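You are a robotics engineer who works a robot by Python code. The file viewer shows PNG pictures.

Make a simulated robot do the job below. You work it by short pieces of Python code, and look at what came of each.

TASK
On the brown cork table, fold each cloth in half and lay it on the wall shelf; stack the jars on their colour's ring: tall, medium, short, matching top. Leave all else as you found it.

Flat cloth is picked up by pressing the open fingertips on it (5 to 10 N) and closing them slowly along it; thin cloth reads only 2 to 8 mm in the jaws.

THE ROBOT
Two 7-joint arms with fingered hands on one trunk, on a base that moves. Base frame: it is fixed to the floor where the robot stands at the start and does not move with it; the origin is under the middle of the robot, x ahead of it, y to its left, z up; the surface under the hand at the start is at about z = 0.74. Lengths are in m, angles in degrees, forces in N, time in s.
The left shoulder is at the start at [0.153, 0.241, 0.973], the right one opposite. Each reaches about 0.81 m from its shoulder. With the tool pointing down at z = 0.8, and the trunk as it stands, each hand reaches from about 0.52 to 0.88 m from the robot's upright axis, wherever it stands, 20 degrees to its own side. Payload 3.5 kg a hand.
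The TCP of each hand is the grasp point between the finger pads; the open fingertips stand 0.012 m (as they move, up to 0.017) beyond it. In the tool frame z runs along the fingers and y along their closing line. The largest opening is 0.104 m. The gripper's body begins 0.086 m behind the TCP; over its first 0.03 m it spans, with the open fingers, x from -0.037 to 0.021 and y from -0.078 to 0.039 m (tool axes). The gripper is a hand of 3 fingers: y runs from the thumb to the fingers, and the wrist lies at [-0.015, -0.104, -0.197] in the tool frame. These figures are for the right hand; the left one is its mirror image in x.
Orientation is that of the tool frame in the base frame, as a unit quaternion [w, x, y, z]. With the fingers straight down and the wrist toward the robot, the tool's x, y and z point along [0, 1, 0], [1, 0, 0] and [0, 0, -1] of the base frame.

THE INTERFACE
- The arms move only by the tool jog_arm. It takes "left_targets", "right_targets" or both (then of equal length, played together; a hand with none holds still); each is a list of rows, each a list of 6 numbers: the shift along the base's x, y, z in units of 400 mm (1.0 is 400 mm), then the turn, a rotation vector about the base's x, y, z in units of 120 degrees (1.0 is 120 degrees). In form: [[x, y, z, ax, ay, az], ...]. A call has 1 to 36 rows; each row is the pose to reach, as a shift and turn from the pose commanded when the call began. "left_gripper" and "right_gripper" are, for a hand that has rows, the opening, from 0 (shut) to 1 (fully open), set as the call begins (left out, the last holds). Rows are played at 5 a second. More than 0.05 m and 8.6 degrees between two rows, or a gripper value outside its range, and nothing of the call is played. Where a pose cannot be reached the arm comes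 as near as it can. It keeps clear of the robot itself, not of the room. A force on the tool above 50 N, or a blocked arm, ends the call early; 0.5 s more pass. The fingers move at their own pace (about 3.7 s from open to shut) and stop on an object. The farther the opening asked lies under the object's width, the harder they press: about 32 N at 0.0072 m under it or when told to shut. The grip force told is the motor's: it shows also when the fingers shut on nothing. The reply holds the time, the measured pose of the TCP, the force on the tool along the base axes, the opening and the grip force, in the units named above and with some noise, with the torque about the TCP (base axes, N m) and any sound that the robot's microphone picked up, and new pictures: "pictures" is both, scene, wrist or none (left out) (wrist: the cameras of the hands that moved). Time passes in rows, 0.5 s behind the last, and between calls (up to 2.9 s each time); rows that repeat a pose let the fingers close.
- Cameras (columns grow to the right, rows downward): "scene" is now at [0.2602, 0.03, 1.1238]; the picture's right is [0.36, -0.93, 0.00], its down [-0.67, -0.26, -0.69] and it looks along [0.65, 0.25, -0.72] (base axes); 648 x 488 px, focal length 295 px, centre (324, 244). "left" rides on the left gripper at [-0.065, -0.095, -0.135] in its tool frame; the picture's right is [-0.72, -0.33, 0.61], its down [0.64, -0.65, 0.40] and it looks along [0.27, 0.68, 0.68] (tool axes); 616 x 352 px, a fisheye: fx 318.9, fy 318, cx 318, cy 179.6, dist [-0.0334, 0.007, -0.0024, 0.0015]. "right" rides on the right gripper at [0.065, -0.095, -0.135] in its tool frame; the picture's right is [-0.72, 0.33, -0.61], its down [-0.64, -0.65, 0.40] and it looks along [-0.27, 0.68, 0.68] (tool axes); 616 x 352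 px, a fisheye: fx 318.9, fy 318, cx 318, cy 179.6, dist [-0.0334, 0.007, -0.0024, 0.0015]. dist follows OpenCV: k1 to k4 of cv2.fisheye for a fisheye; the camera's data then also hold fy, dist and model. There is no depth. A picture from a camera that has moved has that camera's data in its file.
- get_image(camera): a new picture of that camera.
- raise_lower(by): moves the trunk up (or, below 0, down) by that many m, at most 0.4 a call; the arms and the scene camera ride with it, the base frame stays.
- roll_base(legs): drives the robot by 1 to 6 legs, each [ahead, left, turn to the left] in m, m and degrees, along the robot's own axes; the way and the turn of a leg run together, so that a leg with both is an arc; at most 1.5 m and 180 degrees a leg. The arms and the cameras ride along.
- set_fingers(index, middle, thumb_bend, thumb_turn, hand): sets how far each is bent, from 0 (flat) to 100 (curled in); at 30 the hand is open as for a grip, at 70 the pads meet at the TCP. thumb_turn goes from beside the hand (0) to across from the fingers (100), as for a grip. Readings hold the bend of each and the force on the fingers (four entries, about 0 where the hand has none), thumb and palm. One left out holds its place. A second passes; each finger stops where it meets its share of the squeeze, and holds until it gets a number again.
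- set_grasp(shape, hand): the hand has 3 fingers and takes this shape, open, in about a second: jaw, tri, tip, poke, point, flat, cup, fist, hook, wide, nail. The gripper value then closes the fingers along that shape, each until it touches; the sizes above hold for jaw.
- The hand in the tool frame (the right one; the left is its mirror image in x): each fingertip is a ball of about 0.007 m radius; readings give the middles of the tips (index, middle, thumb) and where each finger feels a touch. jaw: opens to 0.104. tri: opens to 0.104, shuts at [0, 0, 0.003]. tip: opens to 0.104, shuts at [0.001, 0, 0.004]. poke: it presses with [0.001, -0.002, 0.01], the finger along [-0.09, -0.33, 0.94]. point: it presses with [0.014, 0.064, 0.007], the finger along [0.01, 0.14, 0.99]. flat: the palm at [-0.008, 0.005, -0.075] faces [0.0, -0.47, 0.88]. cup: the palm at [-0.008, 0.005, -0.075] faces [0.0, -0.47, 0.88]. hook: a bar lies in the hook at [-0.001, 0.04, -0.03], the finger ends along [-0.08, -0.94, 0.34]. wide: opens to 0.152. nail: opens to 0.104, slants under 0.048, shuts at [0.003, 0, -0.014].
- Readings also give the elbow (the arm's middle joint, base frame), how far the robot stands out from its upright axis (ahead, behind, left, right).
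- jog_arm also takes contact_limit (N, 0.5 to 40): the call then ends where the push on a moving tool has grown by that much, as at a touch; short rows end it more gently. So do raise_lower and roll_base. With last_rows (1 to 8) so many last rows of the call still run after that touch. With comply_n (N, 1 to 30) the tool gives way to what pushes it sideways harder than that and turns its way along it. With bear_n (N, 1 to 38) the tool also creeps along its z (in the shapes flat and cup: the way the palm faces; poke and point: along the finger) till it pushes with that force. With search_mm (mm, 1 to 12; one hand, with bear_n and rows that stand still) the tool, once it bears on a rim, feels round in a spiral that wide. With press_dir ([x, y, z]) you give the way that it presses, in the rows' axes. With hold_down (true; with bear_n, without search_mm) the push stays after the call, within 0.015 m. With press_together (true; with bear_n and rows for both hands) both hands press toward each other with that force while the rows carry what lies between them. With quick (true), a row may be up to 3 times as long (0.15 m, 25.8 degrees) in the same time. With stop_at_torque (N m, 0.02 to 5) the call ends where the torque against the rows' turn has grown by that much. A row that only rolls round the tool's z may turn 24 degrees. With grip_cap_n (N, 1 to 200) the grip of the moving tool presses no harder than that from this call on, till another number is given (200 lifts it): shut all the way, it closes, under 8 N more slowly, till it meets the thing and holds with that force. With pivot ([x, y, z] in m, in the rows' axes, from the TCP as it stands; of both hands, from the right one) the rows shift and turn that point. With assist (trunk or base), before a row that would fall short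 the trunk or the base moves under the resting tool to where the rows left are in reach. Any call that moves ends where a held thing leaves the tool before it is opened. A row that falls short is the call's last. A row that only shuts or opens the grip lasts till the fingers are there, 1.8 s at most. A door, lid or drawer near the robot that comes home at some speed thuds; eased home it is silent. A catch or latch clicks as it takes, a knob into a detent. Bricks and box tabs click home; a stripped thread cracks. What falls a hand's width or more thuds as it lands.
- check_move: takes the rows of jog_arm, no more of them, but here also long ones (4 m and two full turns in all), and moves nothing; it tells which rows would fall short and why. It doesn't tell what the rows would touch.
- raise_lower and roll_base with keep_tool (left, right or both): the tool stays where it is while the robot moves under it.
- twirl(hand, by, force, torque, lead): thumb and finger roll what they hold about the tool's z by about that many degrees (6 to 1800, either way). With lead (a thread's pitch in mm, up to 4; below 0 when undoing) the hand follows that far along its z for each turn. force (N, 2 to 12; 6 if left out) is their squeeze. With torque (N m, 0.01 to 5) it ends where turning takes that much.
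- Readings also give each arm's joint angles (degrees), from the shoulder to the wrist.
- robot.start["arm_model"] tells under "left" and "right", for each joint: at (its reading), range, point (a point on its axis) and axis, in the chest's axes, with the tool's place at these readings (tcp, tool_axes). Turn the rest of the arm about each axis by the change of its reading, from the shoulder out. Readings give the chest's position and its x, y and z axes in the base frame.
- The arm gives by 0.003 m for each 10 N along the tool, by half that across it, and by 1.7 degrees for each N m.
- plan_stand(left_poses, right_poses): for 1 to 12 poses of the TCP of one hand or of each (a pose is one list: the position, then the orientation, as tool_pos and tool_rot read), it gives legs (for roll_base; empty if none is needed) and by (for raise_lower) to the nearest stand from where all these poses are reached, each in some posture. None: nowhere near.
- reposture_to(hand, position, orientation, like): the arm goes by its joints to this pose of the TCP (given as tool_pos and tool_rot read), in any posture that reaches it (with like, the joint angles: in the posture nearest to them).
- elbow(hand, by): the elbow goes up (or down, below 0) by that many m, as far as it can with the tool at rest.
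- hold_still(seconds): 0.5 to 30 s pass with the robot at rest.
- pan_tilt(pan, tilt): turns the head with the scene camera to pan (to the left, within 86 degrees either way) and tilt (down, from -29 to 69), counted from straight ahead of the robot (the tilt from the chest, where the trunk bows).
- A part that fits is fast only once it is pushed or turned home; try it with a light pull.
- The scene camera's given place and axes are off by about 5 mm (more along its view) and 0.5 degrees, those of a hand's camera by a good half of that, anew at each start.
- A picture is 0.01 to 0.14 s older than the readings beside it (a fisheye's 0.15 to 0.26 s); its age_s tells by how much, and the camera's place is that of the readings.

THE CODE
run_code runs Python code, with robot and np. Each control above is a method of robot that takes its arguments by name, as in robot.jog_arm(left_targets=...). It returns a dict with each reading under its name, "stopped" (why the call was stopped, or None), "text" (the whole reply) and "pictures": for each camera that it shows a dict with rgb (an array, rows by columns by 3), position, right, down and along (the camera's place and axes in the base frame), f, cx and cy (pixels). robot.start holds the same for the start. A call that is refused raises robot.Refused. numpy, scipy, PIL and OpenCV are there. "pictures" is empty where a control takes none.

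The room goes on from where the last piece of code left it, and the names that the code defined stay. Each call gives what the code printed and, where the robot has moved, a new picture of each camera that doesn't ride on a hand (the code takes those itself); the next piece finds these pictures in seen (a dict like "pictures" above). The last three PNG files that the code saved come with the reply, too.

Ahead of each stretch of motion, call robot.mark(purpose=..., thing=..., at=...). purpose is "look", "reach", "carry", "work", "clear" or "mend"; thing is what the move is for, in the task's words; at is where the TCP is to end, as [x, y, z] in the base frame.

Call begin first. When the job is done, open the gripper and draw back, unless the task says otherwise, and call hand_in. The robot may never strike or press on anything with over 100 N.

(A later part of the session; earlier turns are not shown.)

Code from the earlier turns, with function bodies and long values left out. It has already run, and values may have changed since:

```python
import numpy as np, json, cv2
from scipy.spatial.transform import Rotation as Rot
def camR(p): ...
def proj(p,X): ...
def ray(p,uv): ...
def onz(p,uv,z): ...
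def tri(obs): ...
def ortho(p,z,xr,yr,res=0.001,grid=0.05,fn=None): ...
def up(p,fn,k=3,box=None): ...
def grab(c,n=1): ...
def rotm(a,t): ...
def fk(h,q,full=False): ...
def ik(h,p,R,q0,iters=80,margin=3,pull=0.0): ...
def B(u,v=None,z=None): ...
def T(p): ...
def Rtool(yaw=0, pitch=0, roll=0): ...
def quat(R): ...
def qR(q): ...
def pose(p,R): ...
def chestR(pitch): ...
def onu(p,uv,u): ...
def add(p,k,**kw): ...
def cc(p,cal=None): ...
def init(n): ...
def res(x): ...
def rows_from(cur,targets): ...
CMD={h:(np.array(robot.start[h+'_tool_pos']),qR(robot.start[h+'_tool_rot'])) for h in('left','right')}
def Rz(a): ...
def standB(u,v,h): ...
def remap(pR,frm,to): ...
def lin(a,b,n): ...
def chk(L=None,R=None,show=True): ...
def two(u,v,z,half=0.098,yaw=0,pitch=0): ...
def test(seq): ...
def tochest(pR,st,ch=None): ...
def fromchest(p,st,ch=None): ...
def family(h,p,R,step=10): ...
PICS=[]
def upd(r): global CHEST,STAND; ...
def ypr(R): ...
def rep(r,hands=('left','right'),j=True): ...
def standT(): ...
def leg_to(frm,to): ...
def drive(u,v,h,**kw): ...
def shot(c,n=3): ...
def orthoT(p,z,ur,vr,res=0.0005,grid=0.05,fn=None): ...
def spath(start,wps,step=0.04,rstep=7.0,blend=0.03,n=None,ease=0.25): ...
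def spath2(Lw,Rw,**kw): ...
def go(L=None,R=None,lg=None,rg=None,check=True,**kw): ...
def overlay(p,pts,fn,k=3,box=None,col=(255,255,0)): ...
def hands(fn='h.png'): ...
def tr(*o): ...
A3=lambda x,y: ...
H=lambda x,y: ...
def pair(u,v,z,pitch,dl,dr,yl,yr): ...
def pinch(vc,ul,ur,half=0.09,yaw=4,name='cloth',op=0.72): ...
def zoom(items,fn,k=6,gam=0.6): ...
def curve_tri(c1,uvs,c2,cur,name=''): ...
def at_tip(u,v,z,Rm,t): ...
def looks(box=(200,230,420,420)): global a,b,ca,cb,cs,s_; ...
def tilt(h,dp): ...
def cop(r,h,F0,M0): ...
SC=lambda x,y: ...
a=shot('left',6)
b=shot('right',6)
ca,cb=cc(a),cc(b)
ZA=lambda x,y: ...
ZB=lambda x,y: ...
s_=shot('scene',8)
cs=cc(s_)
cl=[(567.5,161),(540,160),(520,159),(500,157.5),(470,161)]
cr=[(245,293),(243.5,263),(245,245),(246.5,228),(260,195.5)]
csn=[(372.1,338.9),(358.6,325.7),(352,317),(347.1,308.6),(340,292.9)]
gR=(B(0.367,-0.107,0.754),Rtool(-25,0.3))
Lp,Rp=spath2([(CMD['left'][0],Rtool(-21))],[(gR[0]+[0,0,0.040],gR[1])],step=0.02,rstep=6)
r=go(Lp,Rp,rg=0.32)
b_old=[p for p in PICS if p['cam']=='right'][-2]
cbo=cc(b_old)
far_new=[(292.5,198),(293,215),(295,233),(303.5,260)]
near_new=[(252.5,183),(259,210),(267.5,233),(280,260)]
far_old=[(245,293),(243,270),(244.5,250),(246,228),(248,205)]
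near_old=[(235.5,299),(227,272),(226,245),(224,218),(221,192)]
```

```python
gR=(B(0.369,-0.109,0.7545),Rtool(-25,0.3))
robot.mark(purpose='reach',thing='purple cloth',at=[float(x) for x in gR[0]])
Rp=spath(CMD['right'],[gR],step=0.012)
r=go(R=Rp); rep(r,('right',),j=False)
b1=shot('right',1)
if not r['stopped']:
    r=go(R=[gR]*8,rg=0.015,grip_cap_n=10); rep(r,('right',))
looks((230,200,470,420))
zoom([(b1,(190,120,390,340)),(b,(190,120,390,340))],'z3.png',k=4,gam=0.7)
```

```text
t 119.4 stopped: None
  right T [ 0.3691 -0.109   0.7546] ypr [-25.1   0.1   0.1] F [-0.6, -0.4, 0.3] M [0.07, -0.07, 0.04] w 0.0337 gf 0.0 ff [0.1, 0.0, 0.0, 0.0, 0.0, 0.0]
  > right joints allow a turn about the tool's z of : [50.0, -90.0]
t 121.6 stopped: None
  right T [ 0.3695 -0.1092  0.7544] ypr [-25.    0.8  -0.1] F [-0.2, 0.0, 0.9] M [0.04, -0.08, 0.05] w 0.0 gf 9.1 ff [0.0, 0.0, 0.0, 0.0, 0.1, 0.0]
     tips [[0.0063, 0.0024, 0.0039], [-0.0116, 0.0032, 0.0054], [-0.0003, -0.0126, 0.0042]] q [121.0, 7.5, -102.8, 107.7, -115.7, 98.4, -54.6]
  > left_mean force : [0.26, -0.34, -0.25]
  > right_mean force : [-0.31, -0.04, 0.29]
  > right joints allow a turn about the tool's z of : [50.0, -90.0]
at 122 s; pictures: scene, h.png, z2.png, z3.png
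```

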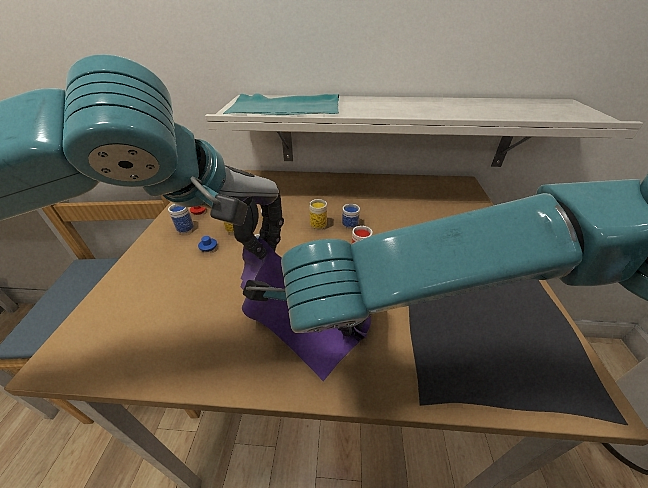

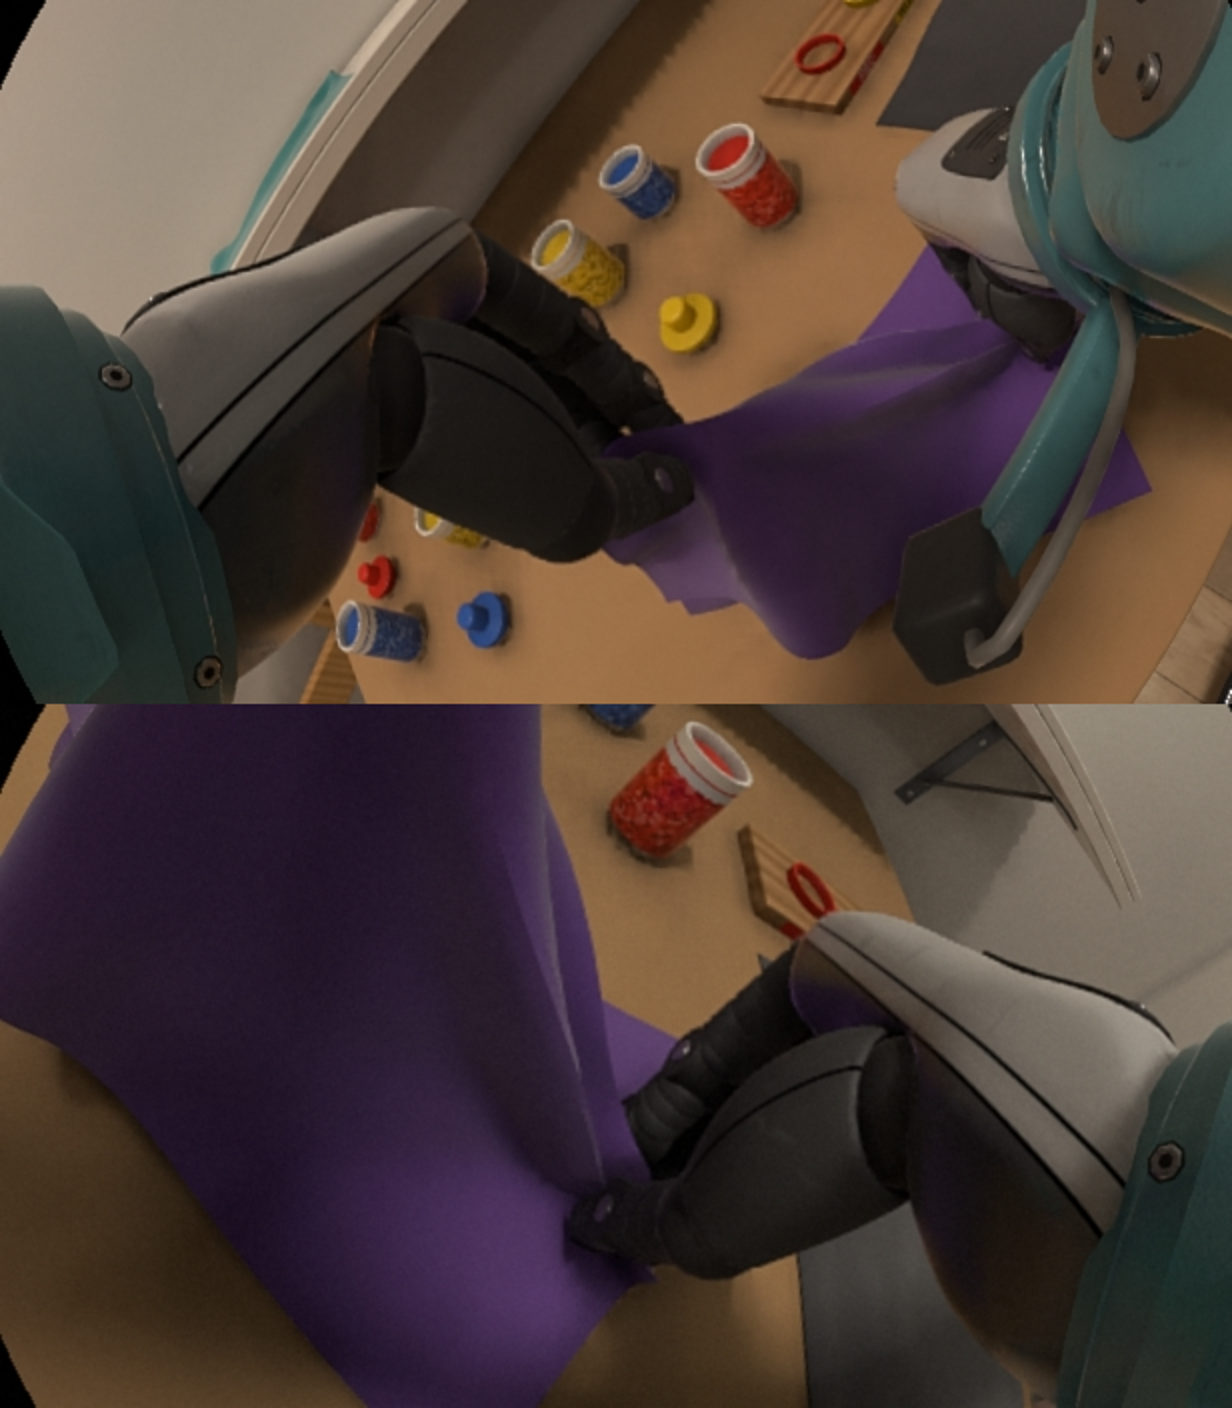

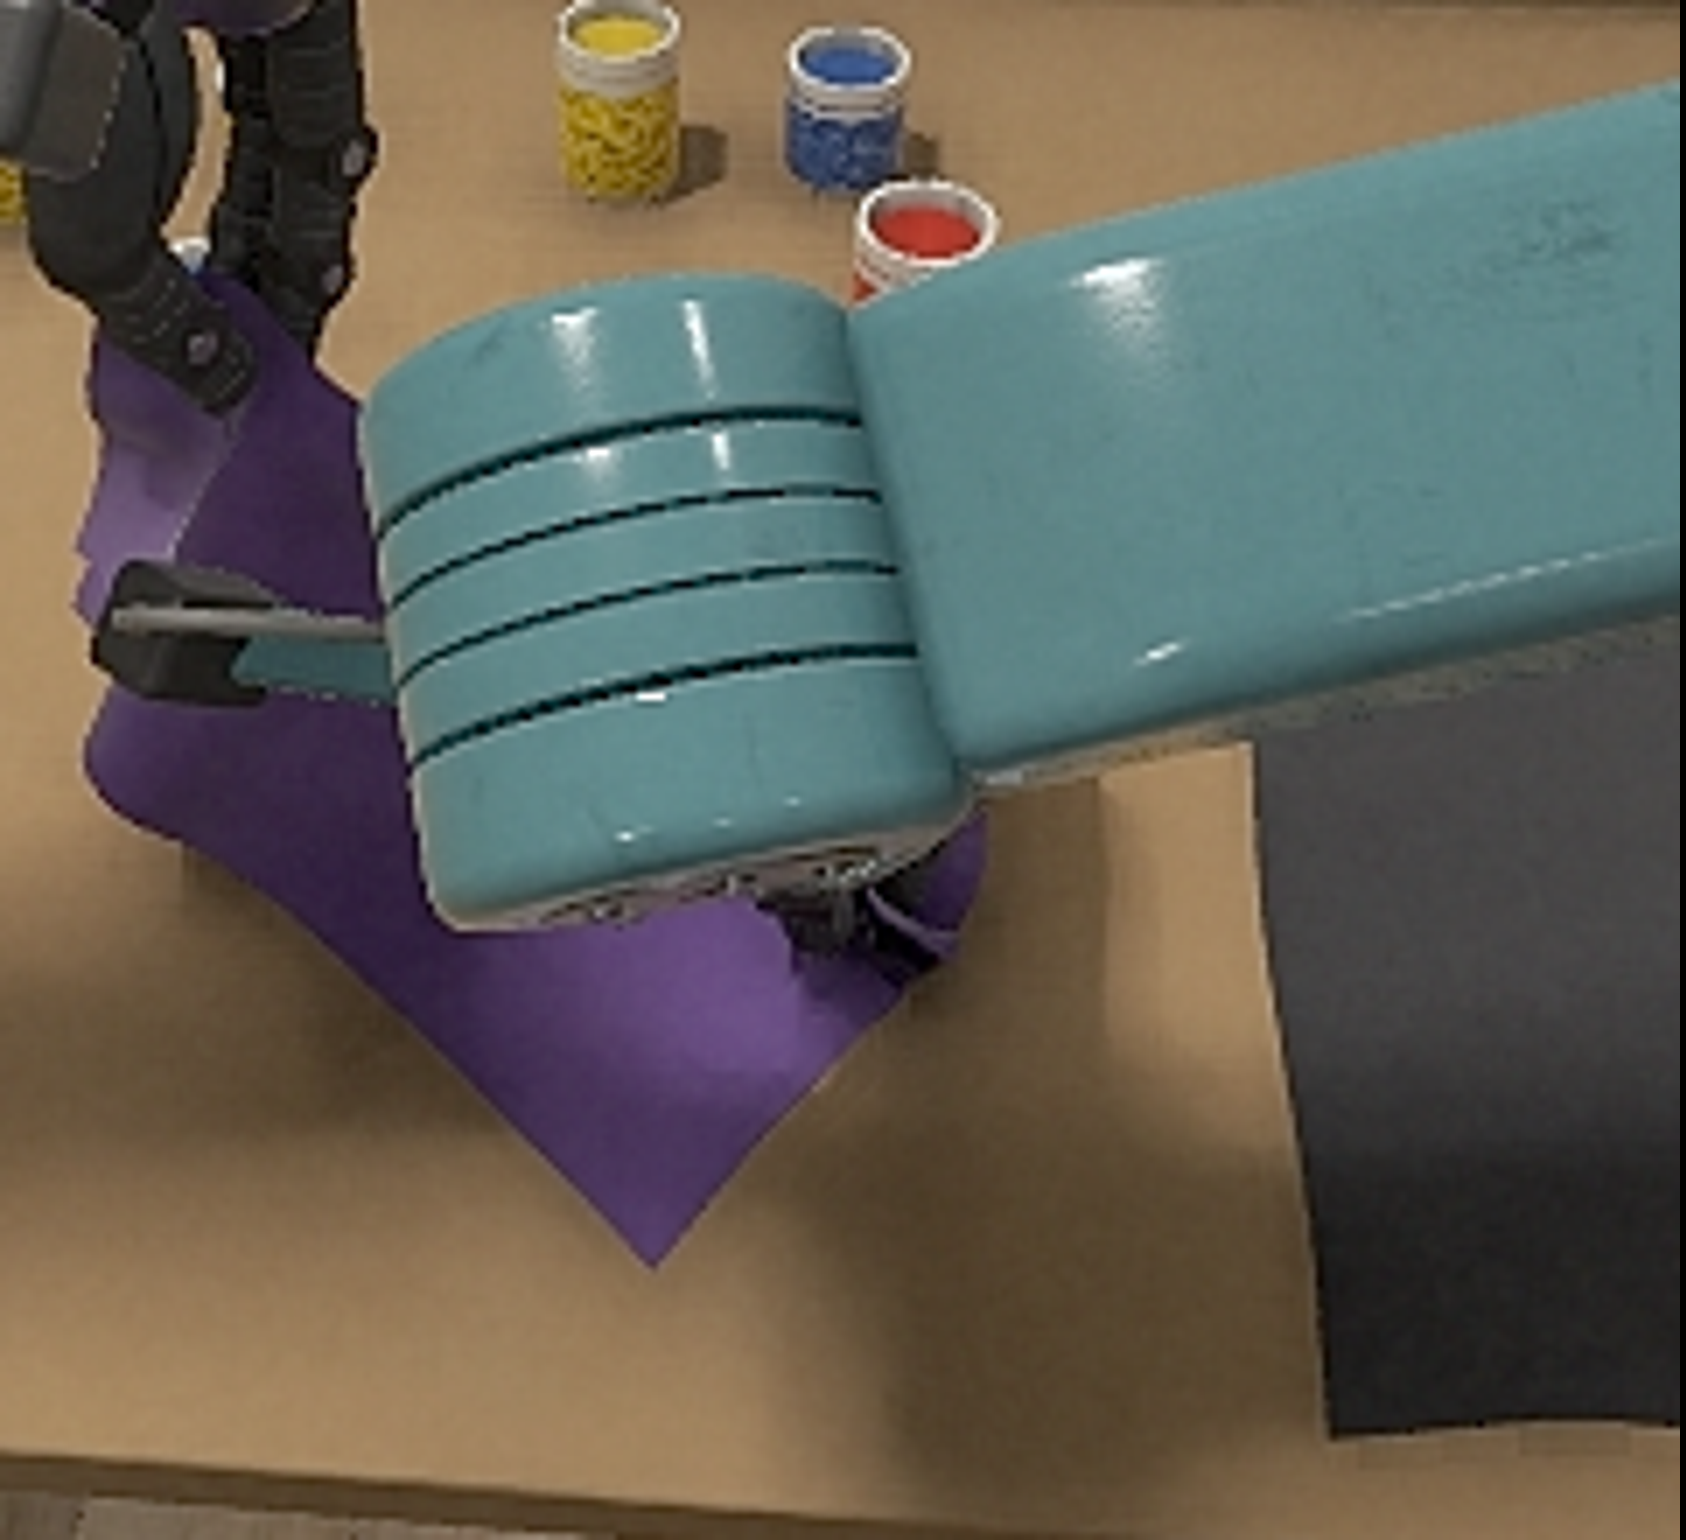

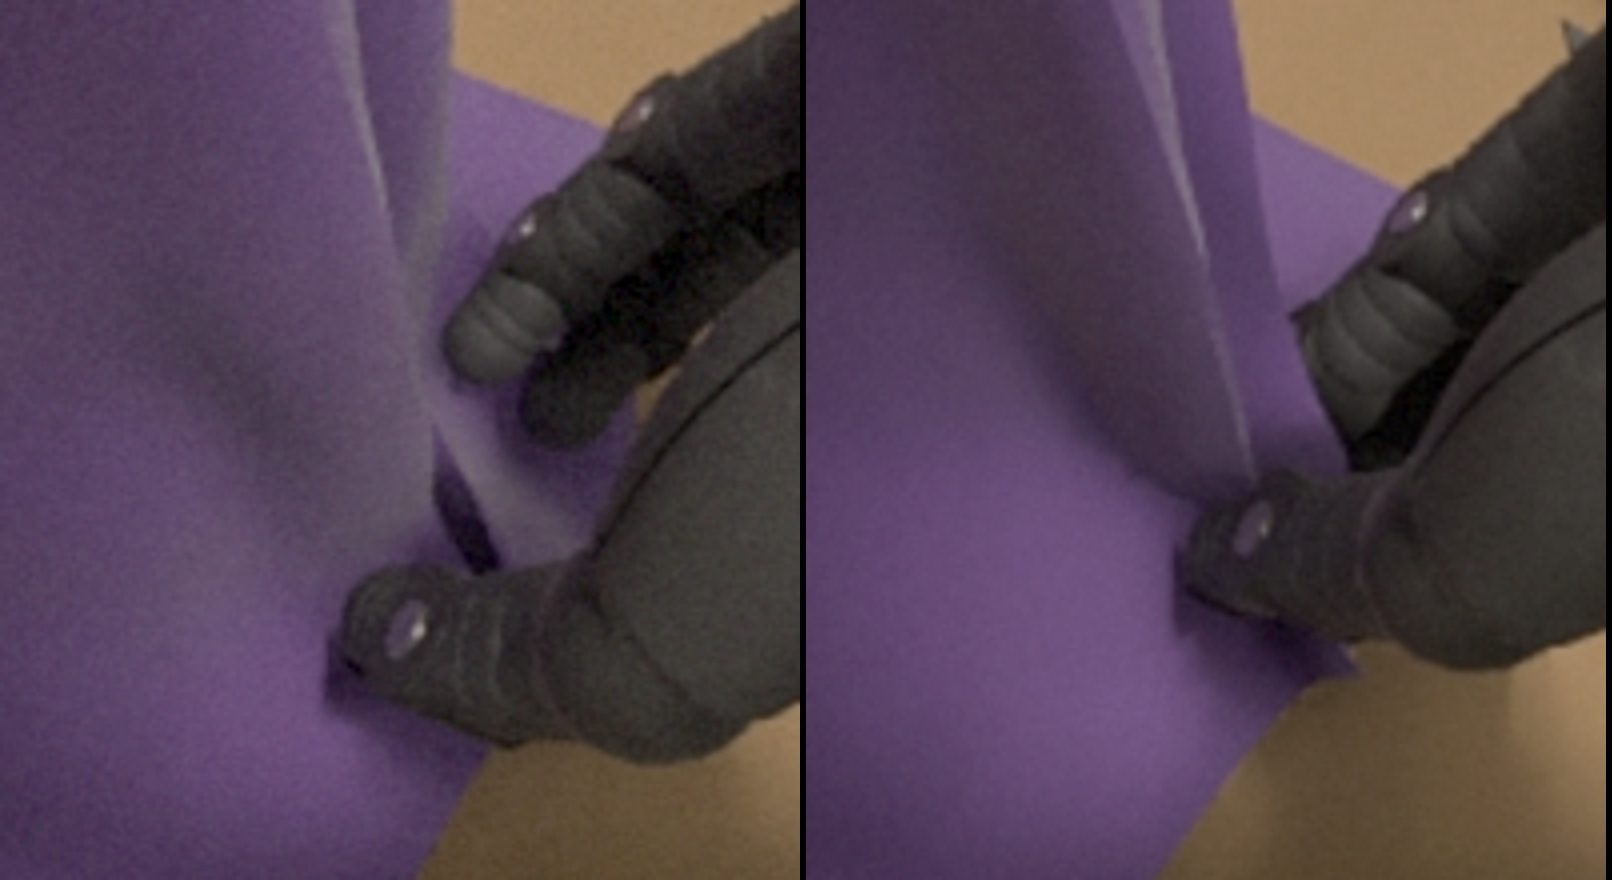

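```python
robot.mark(purpose='work',thing='purple cloth',at=[float(x) for x in B(0.385,-0.14,0.875)])
Lp,Rp=spath2([(B(0.393,0.021,0.875),Rtool(-17))],[(B(0.371,-0.113,0.78),Rtool(-20)),(B(0.376,-0.128,0.815),Rtool(-9))],step=0.012,rstep=3)
print(len(Rp))
r=go(Lp,Rp); rep(r)
looks((230,200,470,420))
```

```text
8
t 123.9 stopped: None
  left T [0.3934 0.0215 0.8748] ypr [-17.2   0.2  -0.2] F [0.3, -0.3, -0.1] M [0.05, 0.04, 0.01] w 0.0095 gf 9.7 ff [0.1, 0.1, 0.0, 0.0, 0.0, 0.1]
     tips [[-0.007, 0.0089, 0.0043], [0.0106, 0.0124, 0.0016], [-0.0004, -0.0057, 0.0012]] q [118.1, 42.7, -76.9, 119.4, 70.5, -83.5, 59.3]
  right T [ 0.3761 -0.1285  0.8147] ypr [-8.8 -0.  -0.2] F [-0.2, -0.4, -0.7] M [0.07, -0.06, 0.02] w 0.0 gf 9.4 ff [0.0, 0.0, 0.1, 0.0, 0.0, 0.0]
     tips [[0.0051, 0.0025, 0.0039], [-0.0112, 0.0038, 0.0062], [-0.0006, -0.0124, 0.0035]] q [127.5, 18.0, -97.8, 114.5, -113.3, 91.4, -74.0]
  > left joints allow a turn about the tool's z of : [190.0, -150.0]
  > right joints allow a turn about the tool's z of : [40.0, -70.0]
at 124 s; pictures: scene, h.png, z2.png
```

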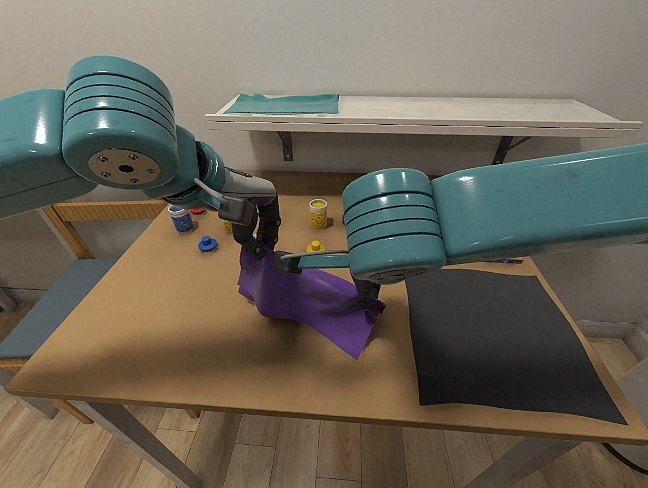

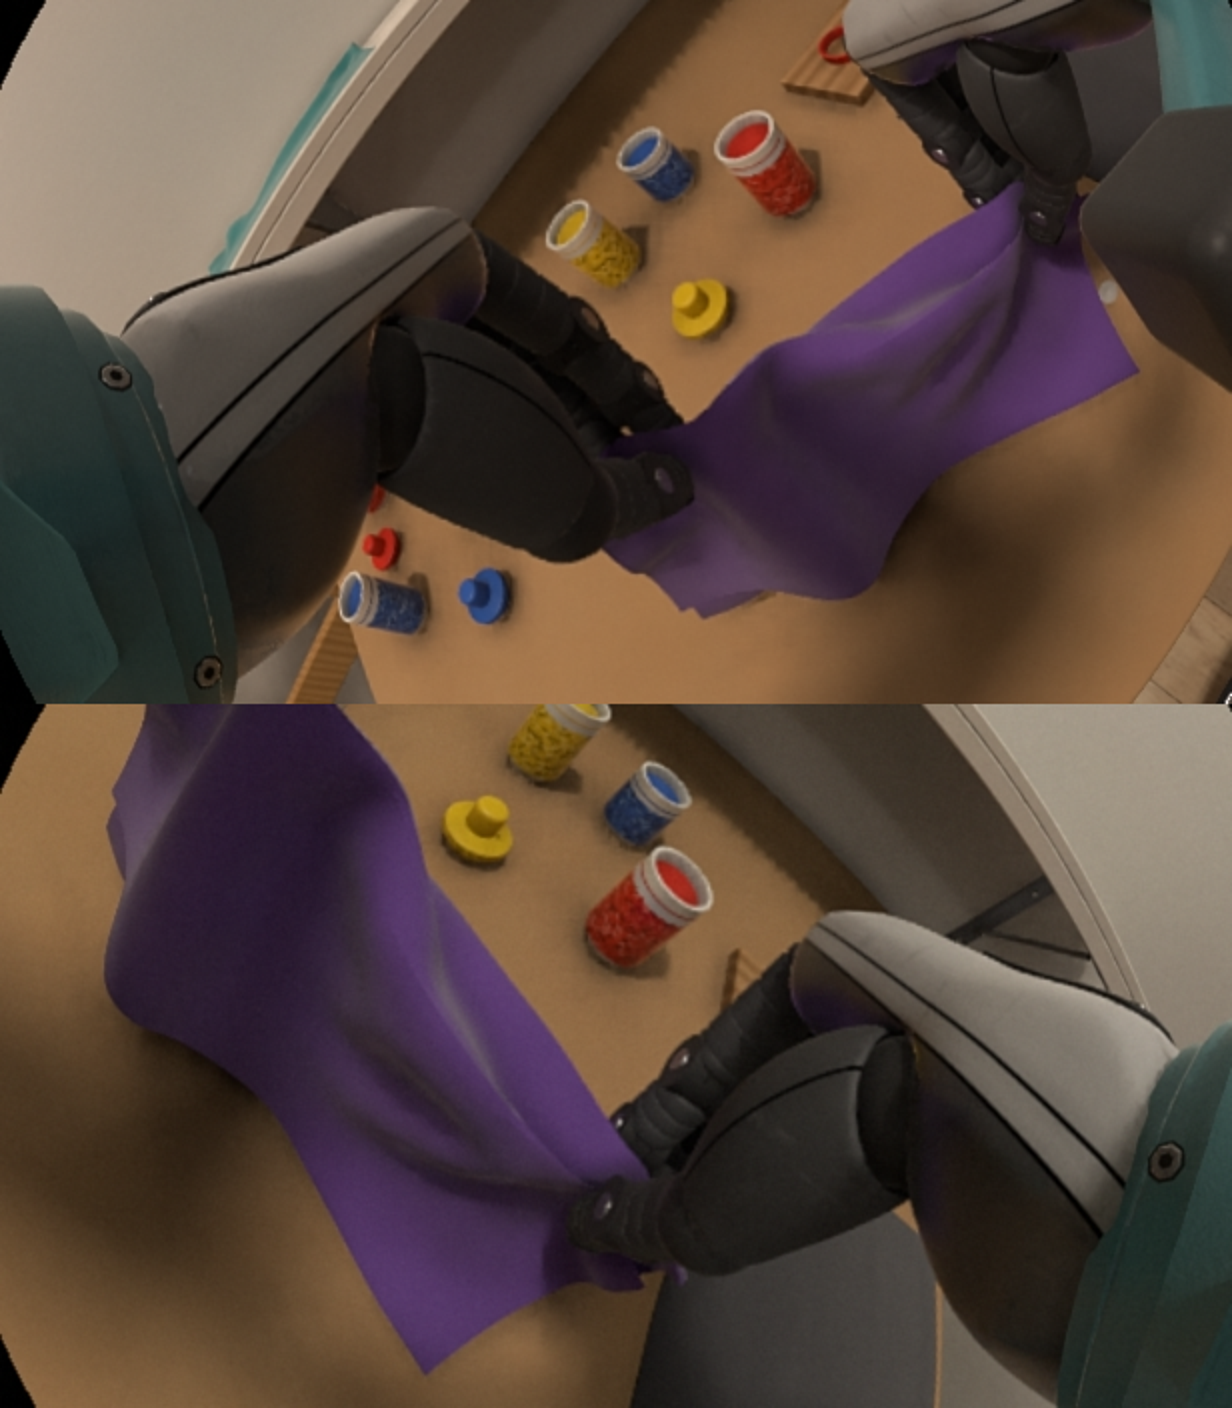

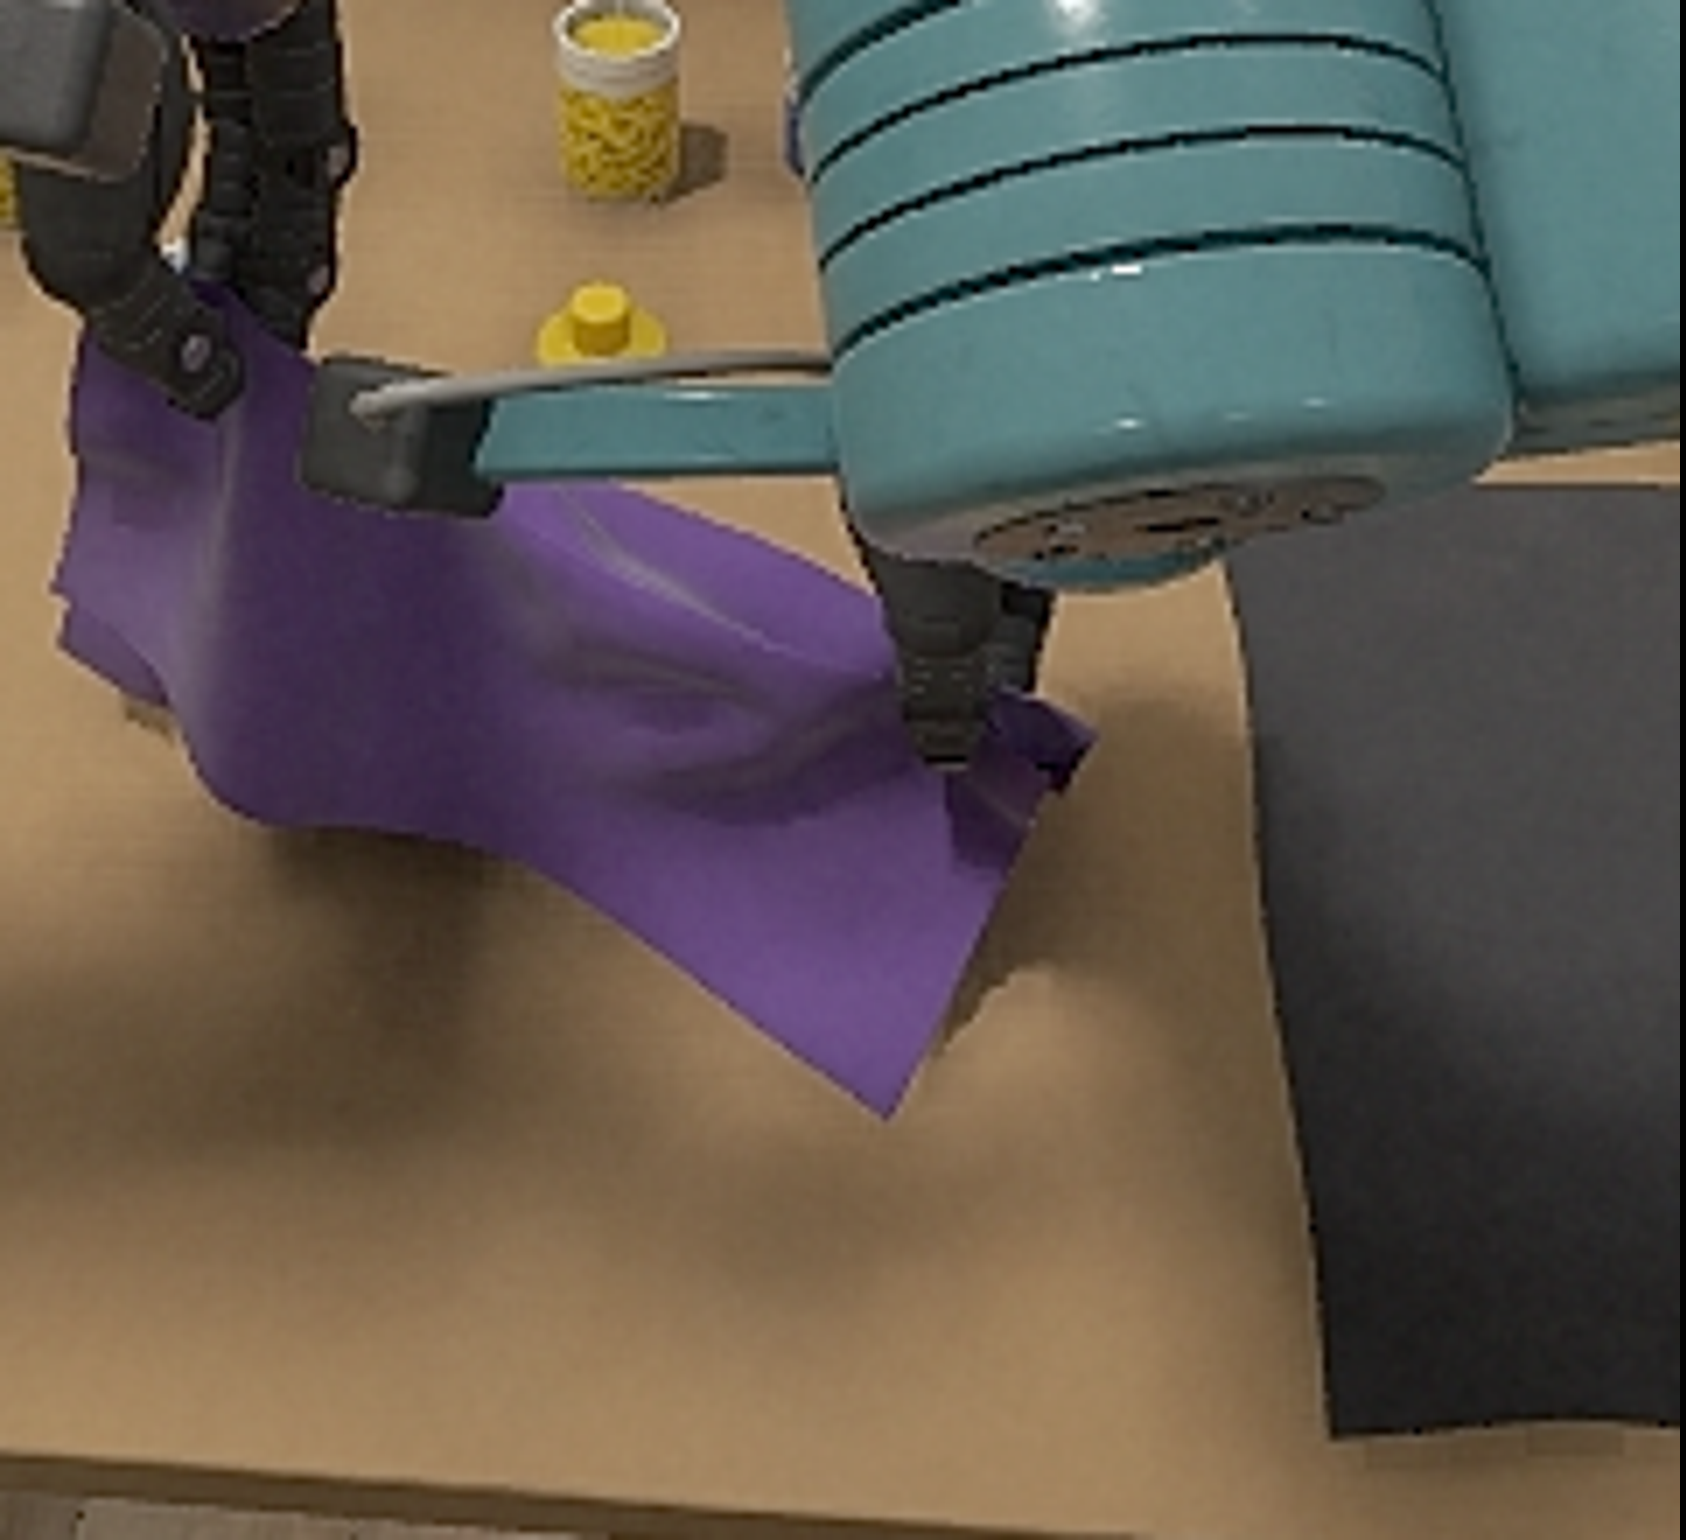

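```python
GP={'dl':(0,0.0885,0),'dr':(0,-0.0885,0),'yl':-5,'yr':4}
w1=pair(0.392,-0.066,0.89,1,**GP); w2=pair(0.442,-0.102,1.045,15,**GP)
robot.mark(purpose='carry',thing='purple cloth',at=[float(x) for x in B(0.85,-0.20,0.975)])
Lp,Rp=spath2([w1[0],w2[0]],[w1[1],w2[1]],step=0.018,rstep=3,blend=0.03)
# keep the two hands in step: build the rows from the pair's middle and their offsets
n=20; t=np.arange(1,n+1)/n; ss=lambda x:(lambda y:y*y*(3-2*y))(np.clip(x,0,1))
L0_,R0_=CMD['left'],CMD['right']; Lp=[];Rp=[]
for x in t:
    f=ss(x); g=ss(x/0.5)
    mid=np.array([0.385,-0.0535,0.845])*(1-f)+np.array([0.442,-0.102,1.045])*f
    l,r_=pair(*mid,15*f,**GP); l0,r0=pair(0.385,-0.0535,0.845,0,**GP)
    for (p,R),(p0,R0),(pc,Rc),out in((l,l0,L0_,Lp),(r_,r0,R0_,Rp)):
        out.append((p+(pc-p0)*(1-g), Rot.from_rotvec(Rot.from_matrix(Rc@R0.T).as_rotvec()*(1-g)).as_matrix()@R))
cam=lambda pr,s:pr[0]+pr[1]@np.array([s*0.065,-0.095,-0.135])
print([round(float(np.linalg.norm(l[0]-r_[0])),3) for l,r_ in zip(Lp,Rp)])
print([round(float(np.linalg.norm(cam(l,-1)-cam(r_,1))),3) for l,r_ in zip(Lp,Rp)])
print([round(float(l[0][2]),3) for l in Lp]); print(chk(Lp,Rp)['text'][:300])
```

```text
[0.163, 0.163, 0.163, 0.165, 0.166, 0.169, 0.172, 0.174, 0.176, 0.177, 0.177, 0.177, 0.177, 0.177, 0.177, 0.177, 0.177, 0.177, 0.177, 0.177]
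[0.07, 0.067, 0.064, 0.06, 0.058, 0.057, 0.058, 0.06, 0.062, 0.062, 0.062, 0.062, 0.062, 0.062, 0.062, 0.062, 0.062, 0.062, 0.062, 0.062]
[0.875, 0.877, 0.881, 0.885, 0.891, 0.899, 0.908, 0.918, 0.931, 0.945, 0.96, 0.975, 0.989, 1.002, 1.014, 1.024, 1.033, 1.039, 1.044, 1.045]
every row is in reach
every row is in reach
left fingertips at the last pose, as now bent (base frame): [[0.444, 0.083, 1.043], [0.445, 0.101, 1.047], [0.429, 0.087, 1.043]]
right fingertips at the last pose, as now bent (base frame): [[0.475, -0.078, 1.041], [0.482, -0.092, 1.04], [0.464, -0.088, 1.038]]
at 124 s; pictures: scene
```

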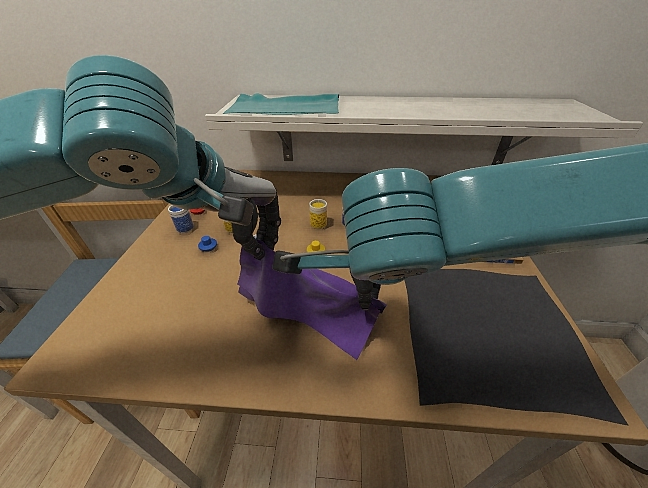

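```python
r=go(Lp,Rp); rep(r)
looks((200,40,470,300))
```

```text
t 128.7 stopped: None
  left T [ 0.4421 -0.0137  1.0448] ypr [-4.8 14.5  1.6] F [0.8, 0.3, 0.6] M [-0.03, 0.17, -0.06] w 0.0095 gf 10.0 ff [0.1, 0.0, 0.1, 0.1, 0.0, 0.0]
     tips [[-0.007, 0.0089, 0.0043], [0.0106, 0.0124, 0.0016], [-0.0004, -0.0057, 0.0012]] q [136.4, 27.2, -73.2, 100.2, 68.0, -94.5, 63.6]
  right T [ 0.4419 -0.1899  1.0446] ypr [ 3.9 14.6 -0.8] F [-0.3, -0.5, -0.7] M [0.1, -0.08, -0.02] w 0.0 gf 10.4 ff [0.0, 0.0, 0.0, 0.1, 0.1, 0.0]
     tips [[0.0051, 0.0025, 0.0039], [-0.0112, 0.0038, 0.0062], [-0.0006, -0.0124, 0.0035]] q [145.5, 30.4, -85.0, 101.4, -105.3, 86.8, -112.5]
  > left joints allow a turn about the tool's z of : [120.0, -110.0]
  > right joints allow a turn about the tool's z of : [110.0, -40.0]
at 129 s; pictures: scene, h.png, z2.png
```

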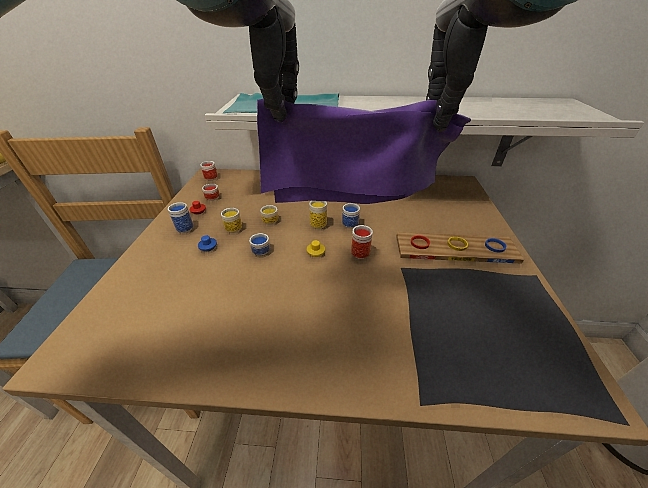

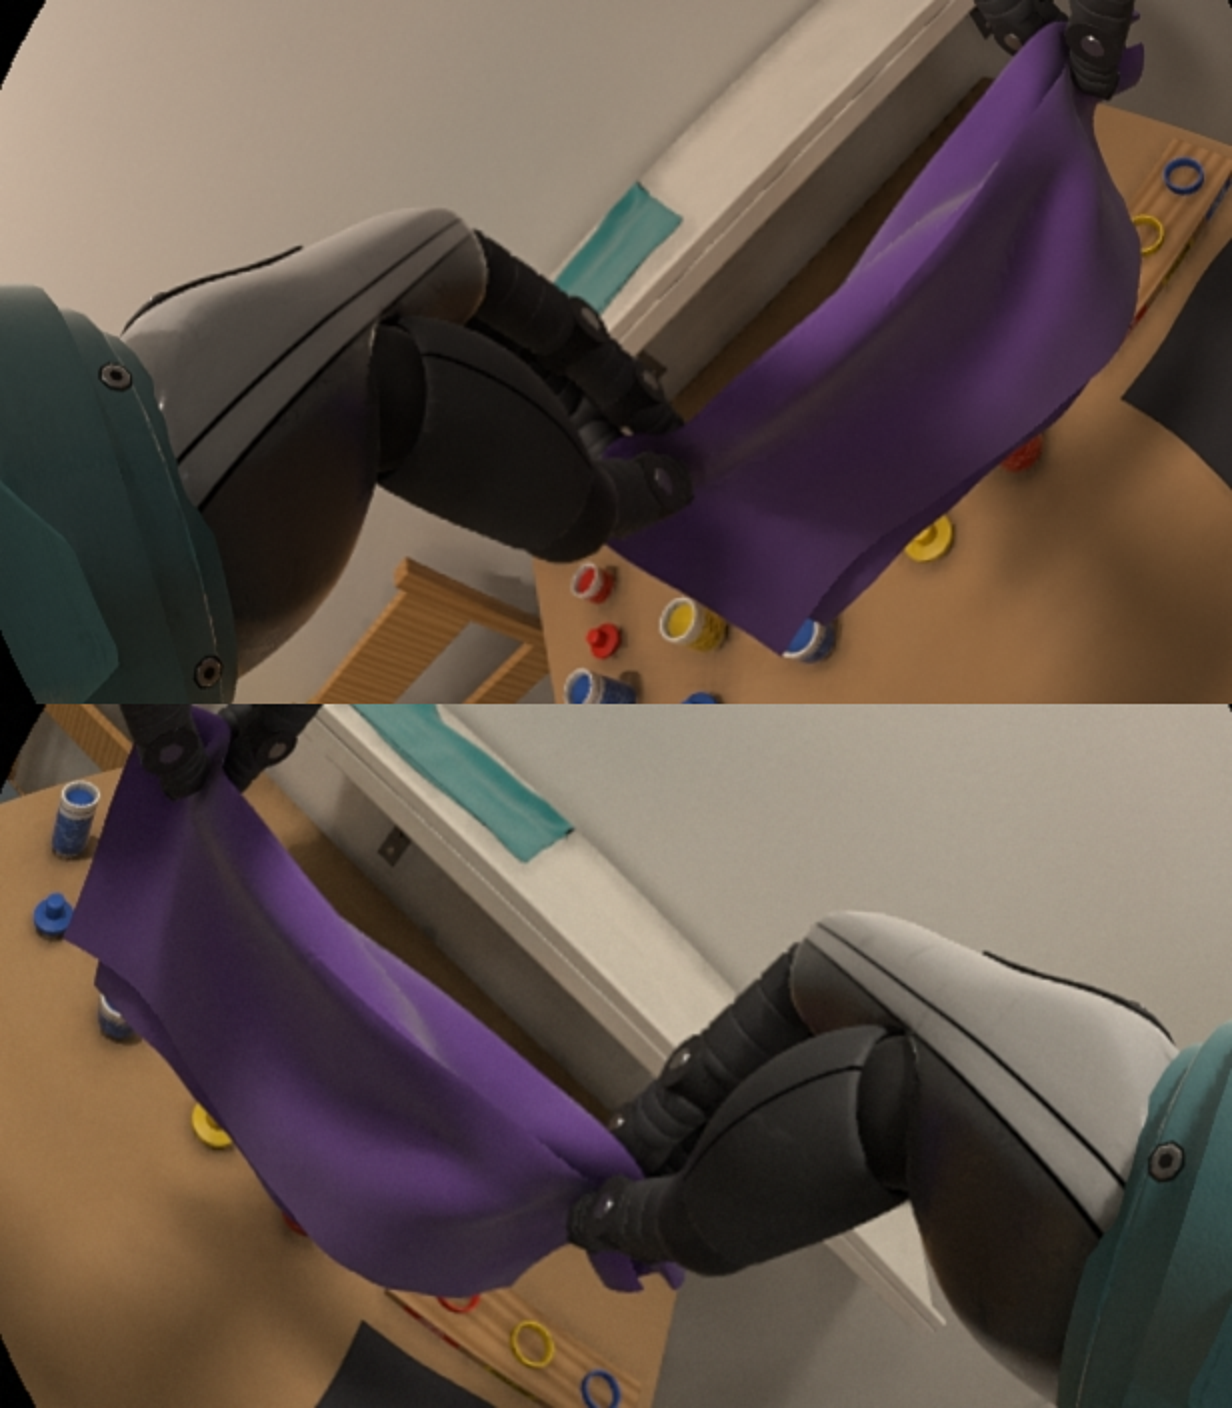

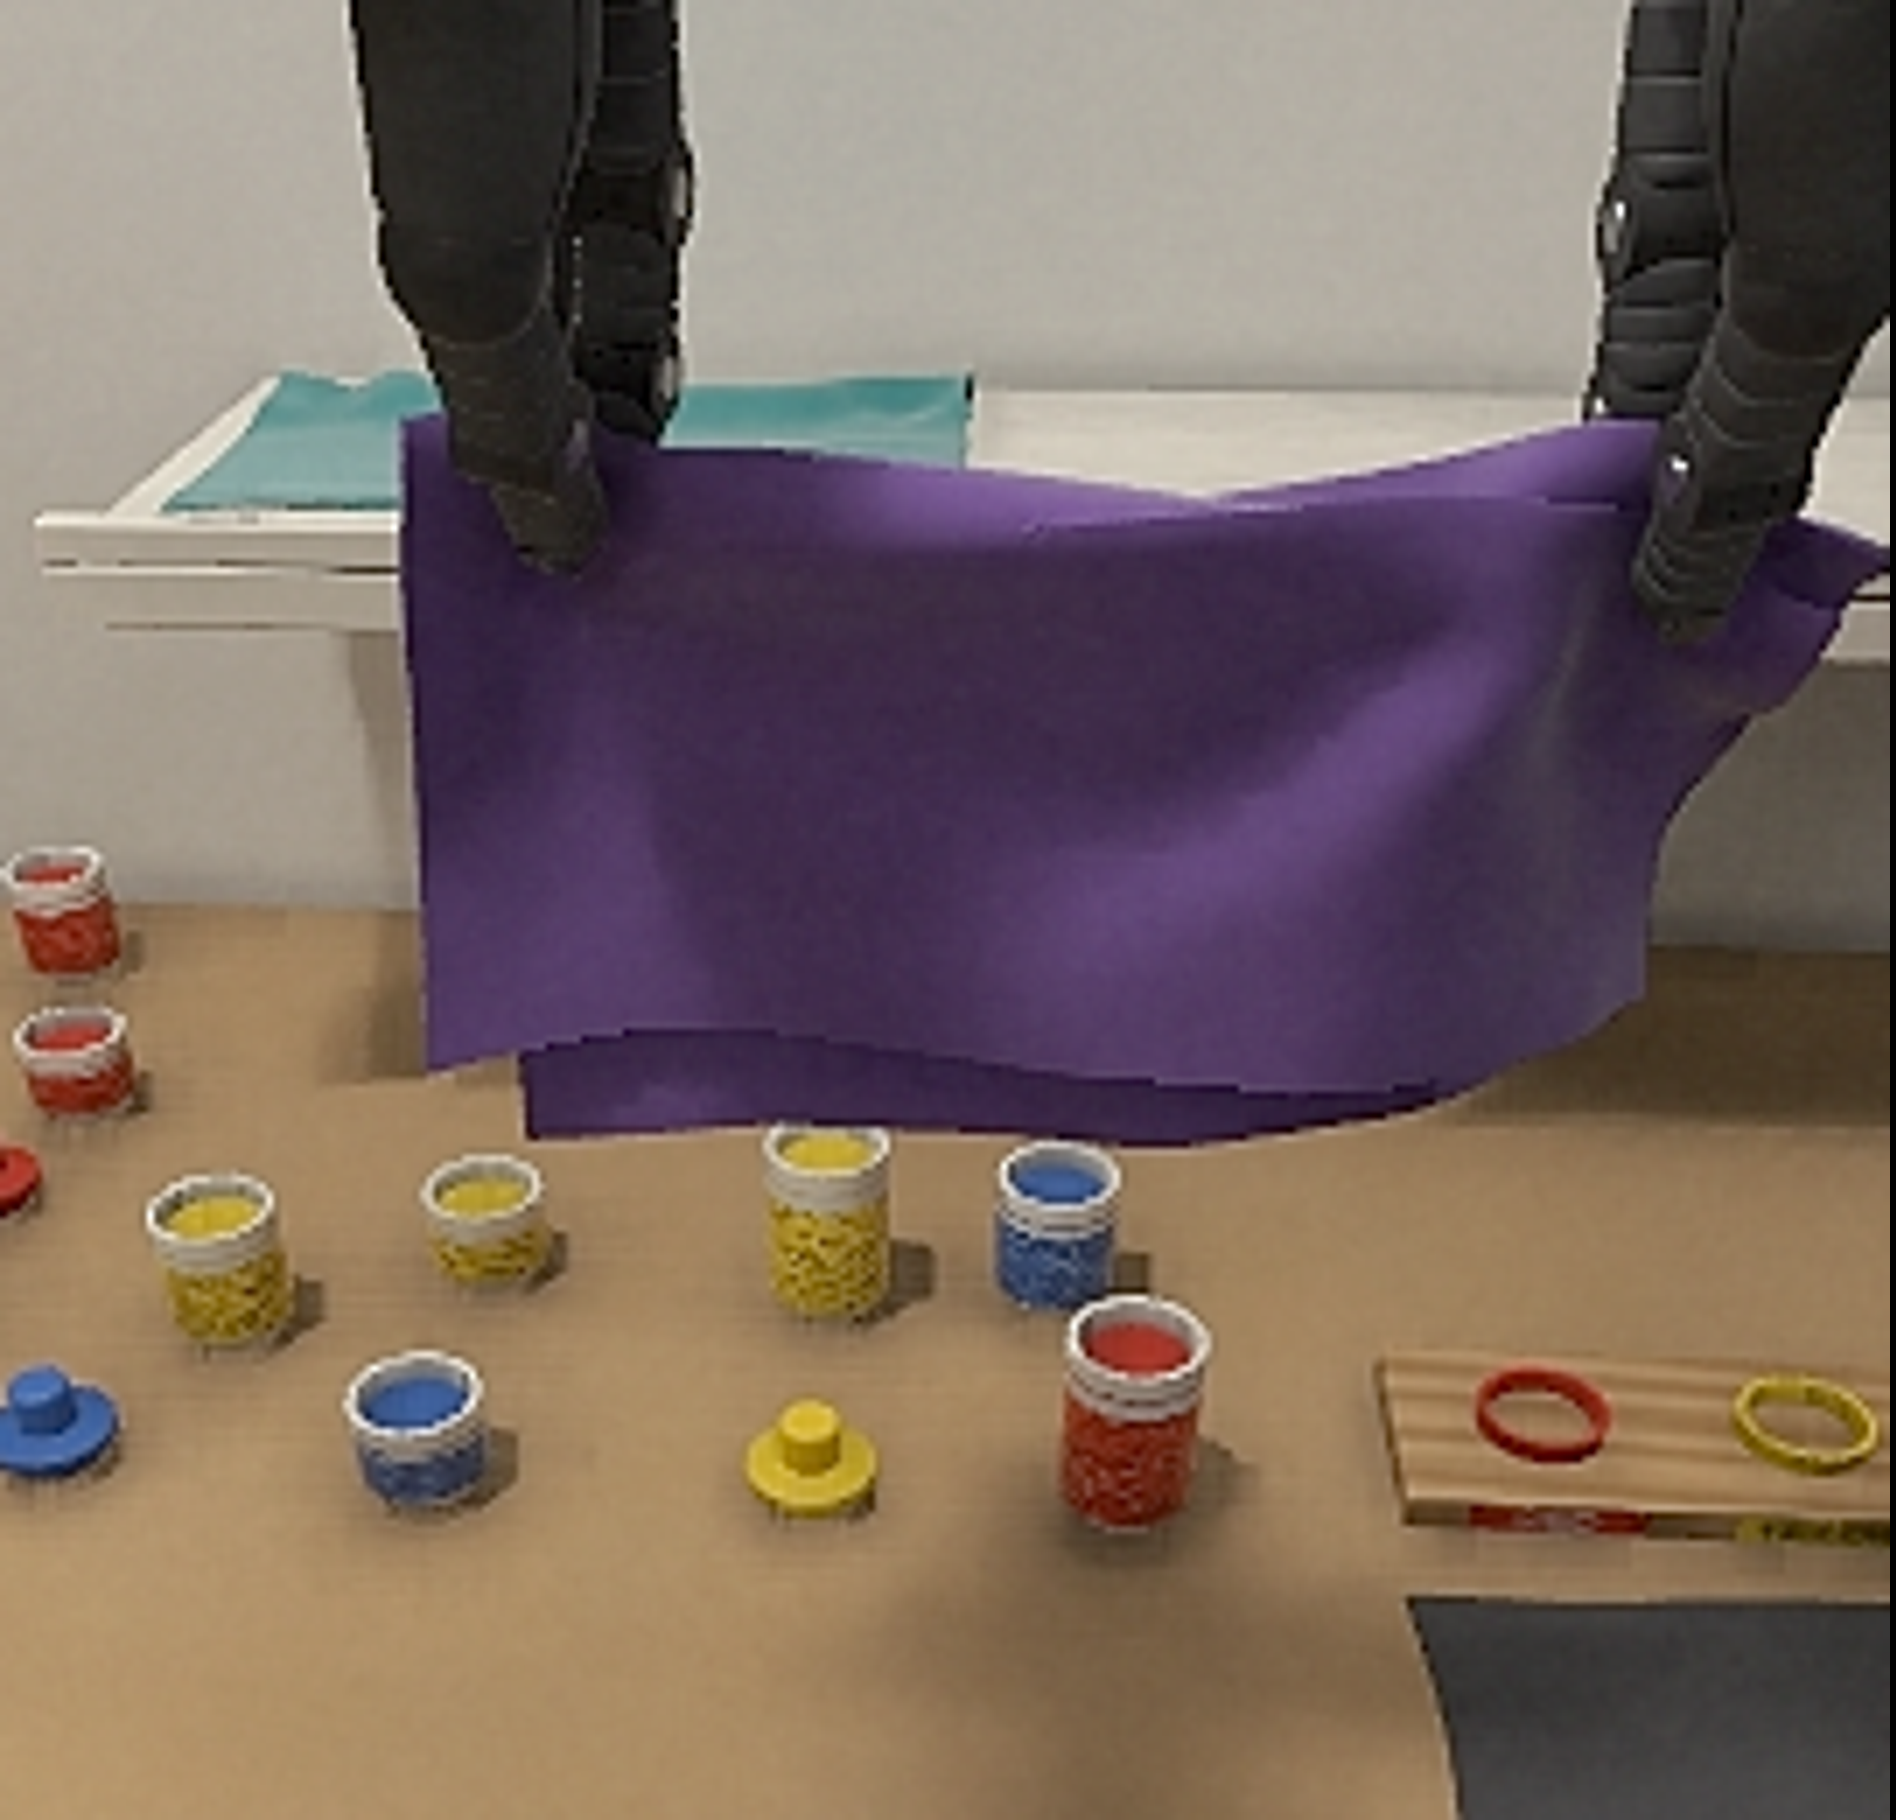

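```python
X=tr((cs,(435,182)),(cb,(257.5,289.5)))
X=tr((cs,(261,193)),(cb,(33,117)),(ca,(391,327)))
X=tr((cs,(275.4,202.4)),(cb,(48,140)))
X=tr((cs,(471,119.5)),(cb,(341,288)))
X=tr((cs,(257.5,100.7)),(cb,(100,2)))
zoom([(s_,(400,85,490,210)),(b,(180,200,360,320))],'z3.png',k=7,gam=0.7)
```

```text
[ 0.4657 -0.2128  0.9493] [array([ 0.9, -0.1]), array([-1. , -0.8])]
[0.4316 0.0219 0.9423] [array([-0.6,  0.2]), array([ 0.2, -1.6]), array([ 2.1, -0.6])]
[0.441  0.0055 0.9226] [array([0.2, 0.2]), array([-0.1, -0.4])]
[ 0.4311 -0.2217  1.0418] [array([ 1. , -0.4]), array([-1.5, -0.7])]
[0.4604 0.0158 1.0479] [array([1. , 1.5]), array([ 0.3, -2.7])]
at 129 s; pictures: z3.png
```

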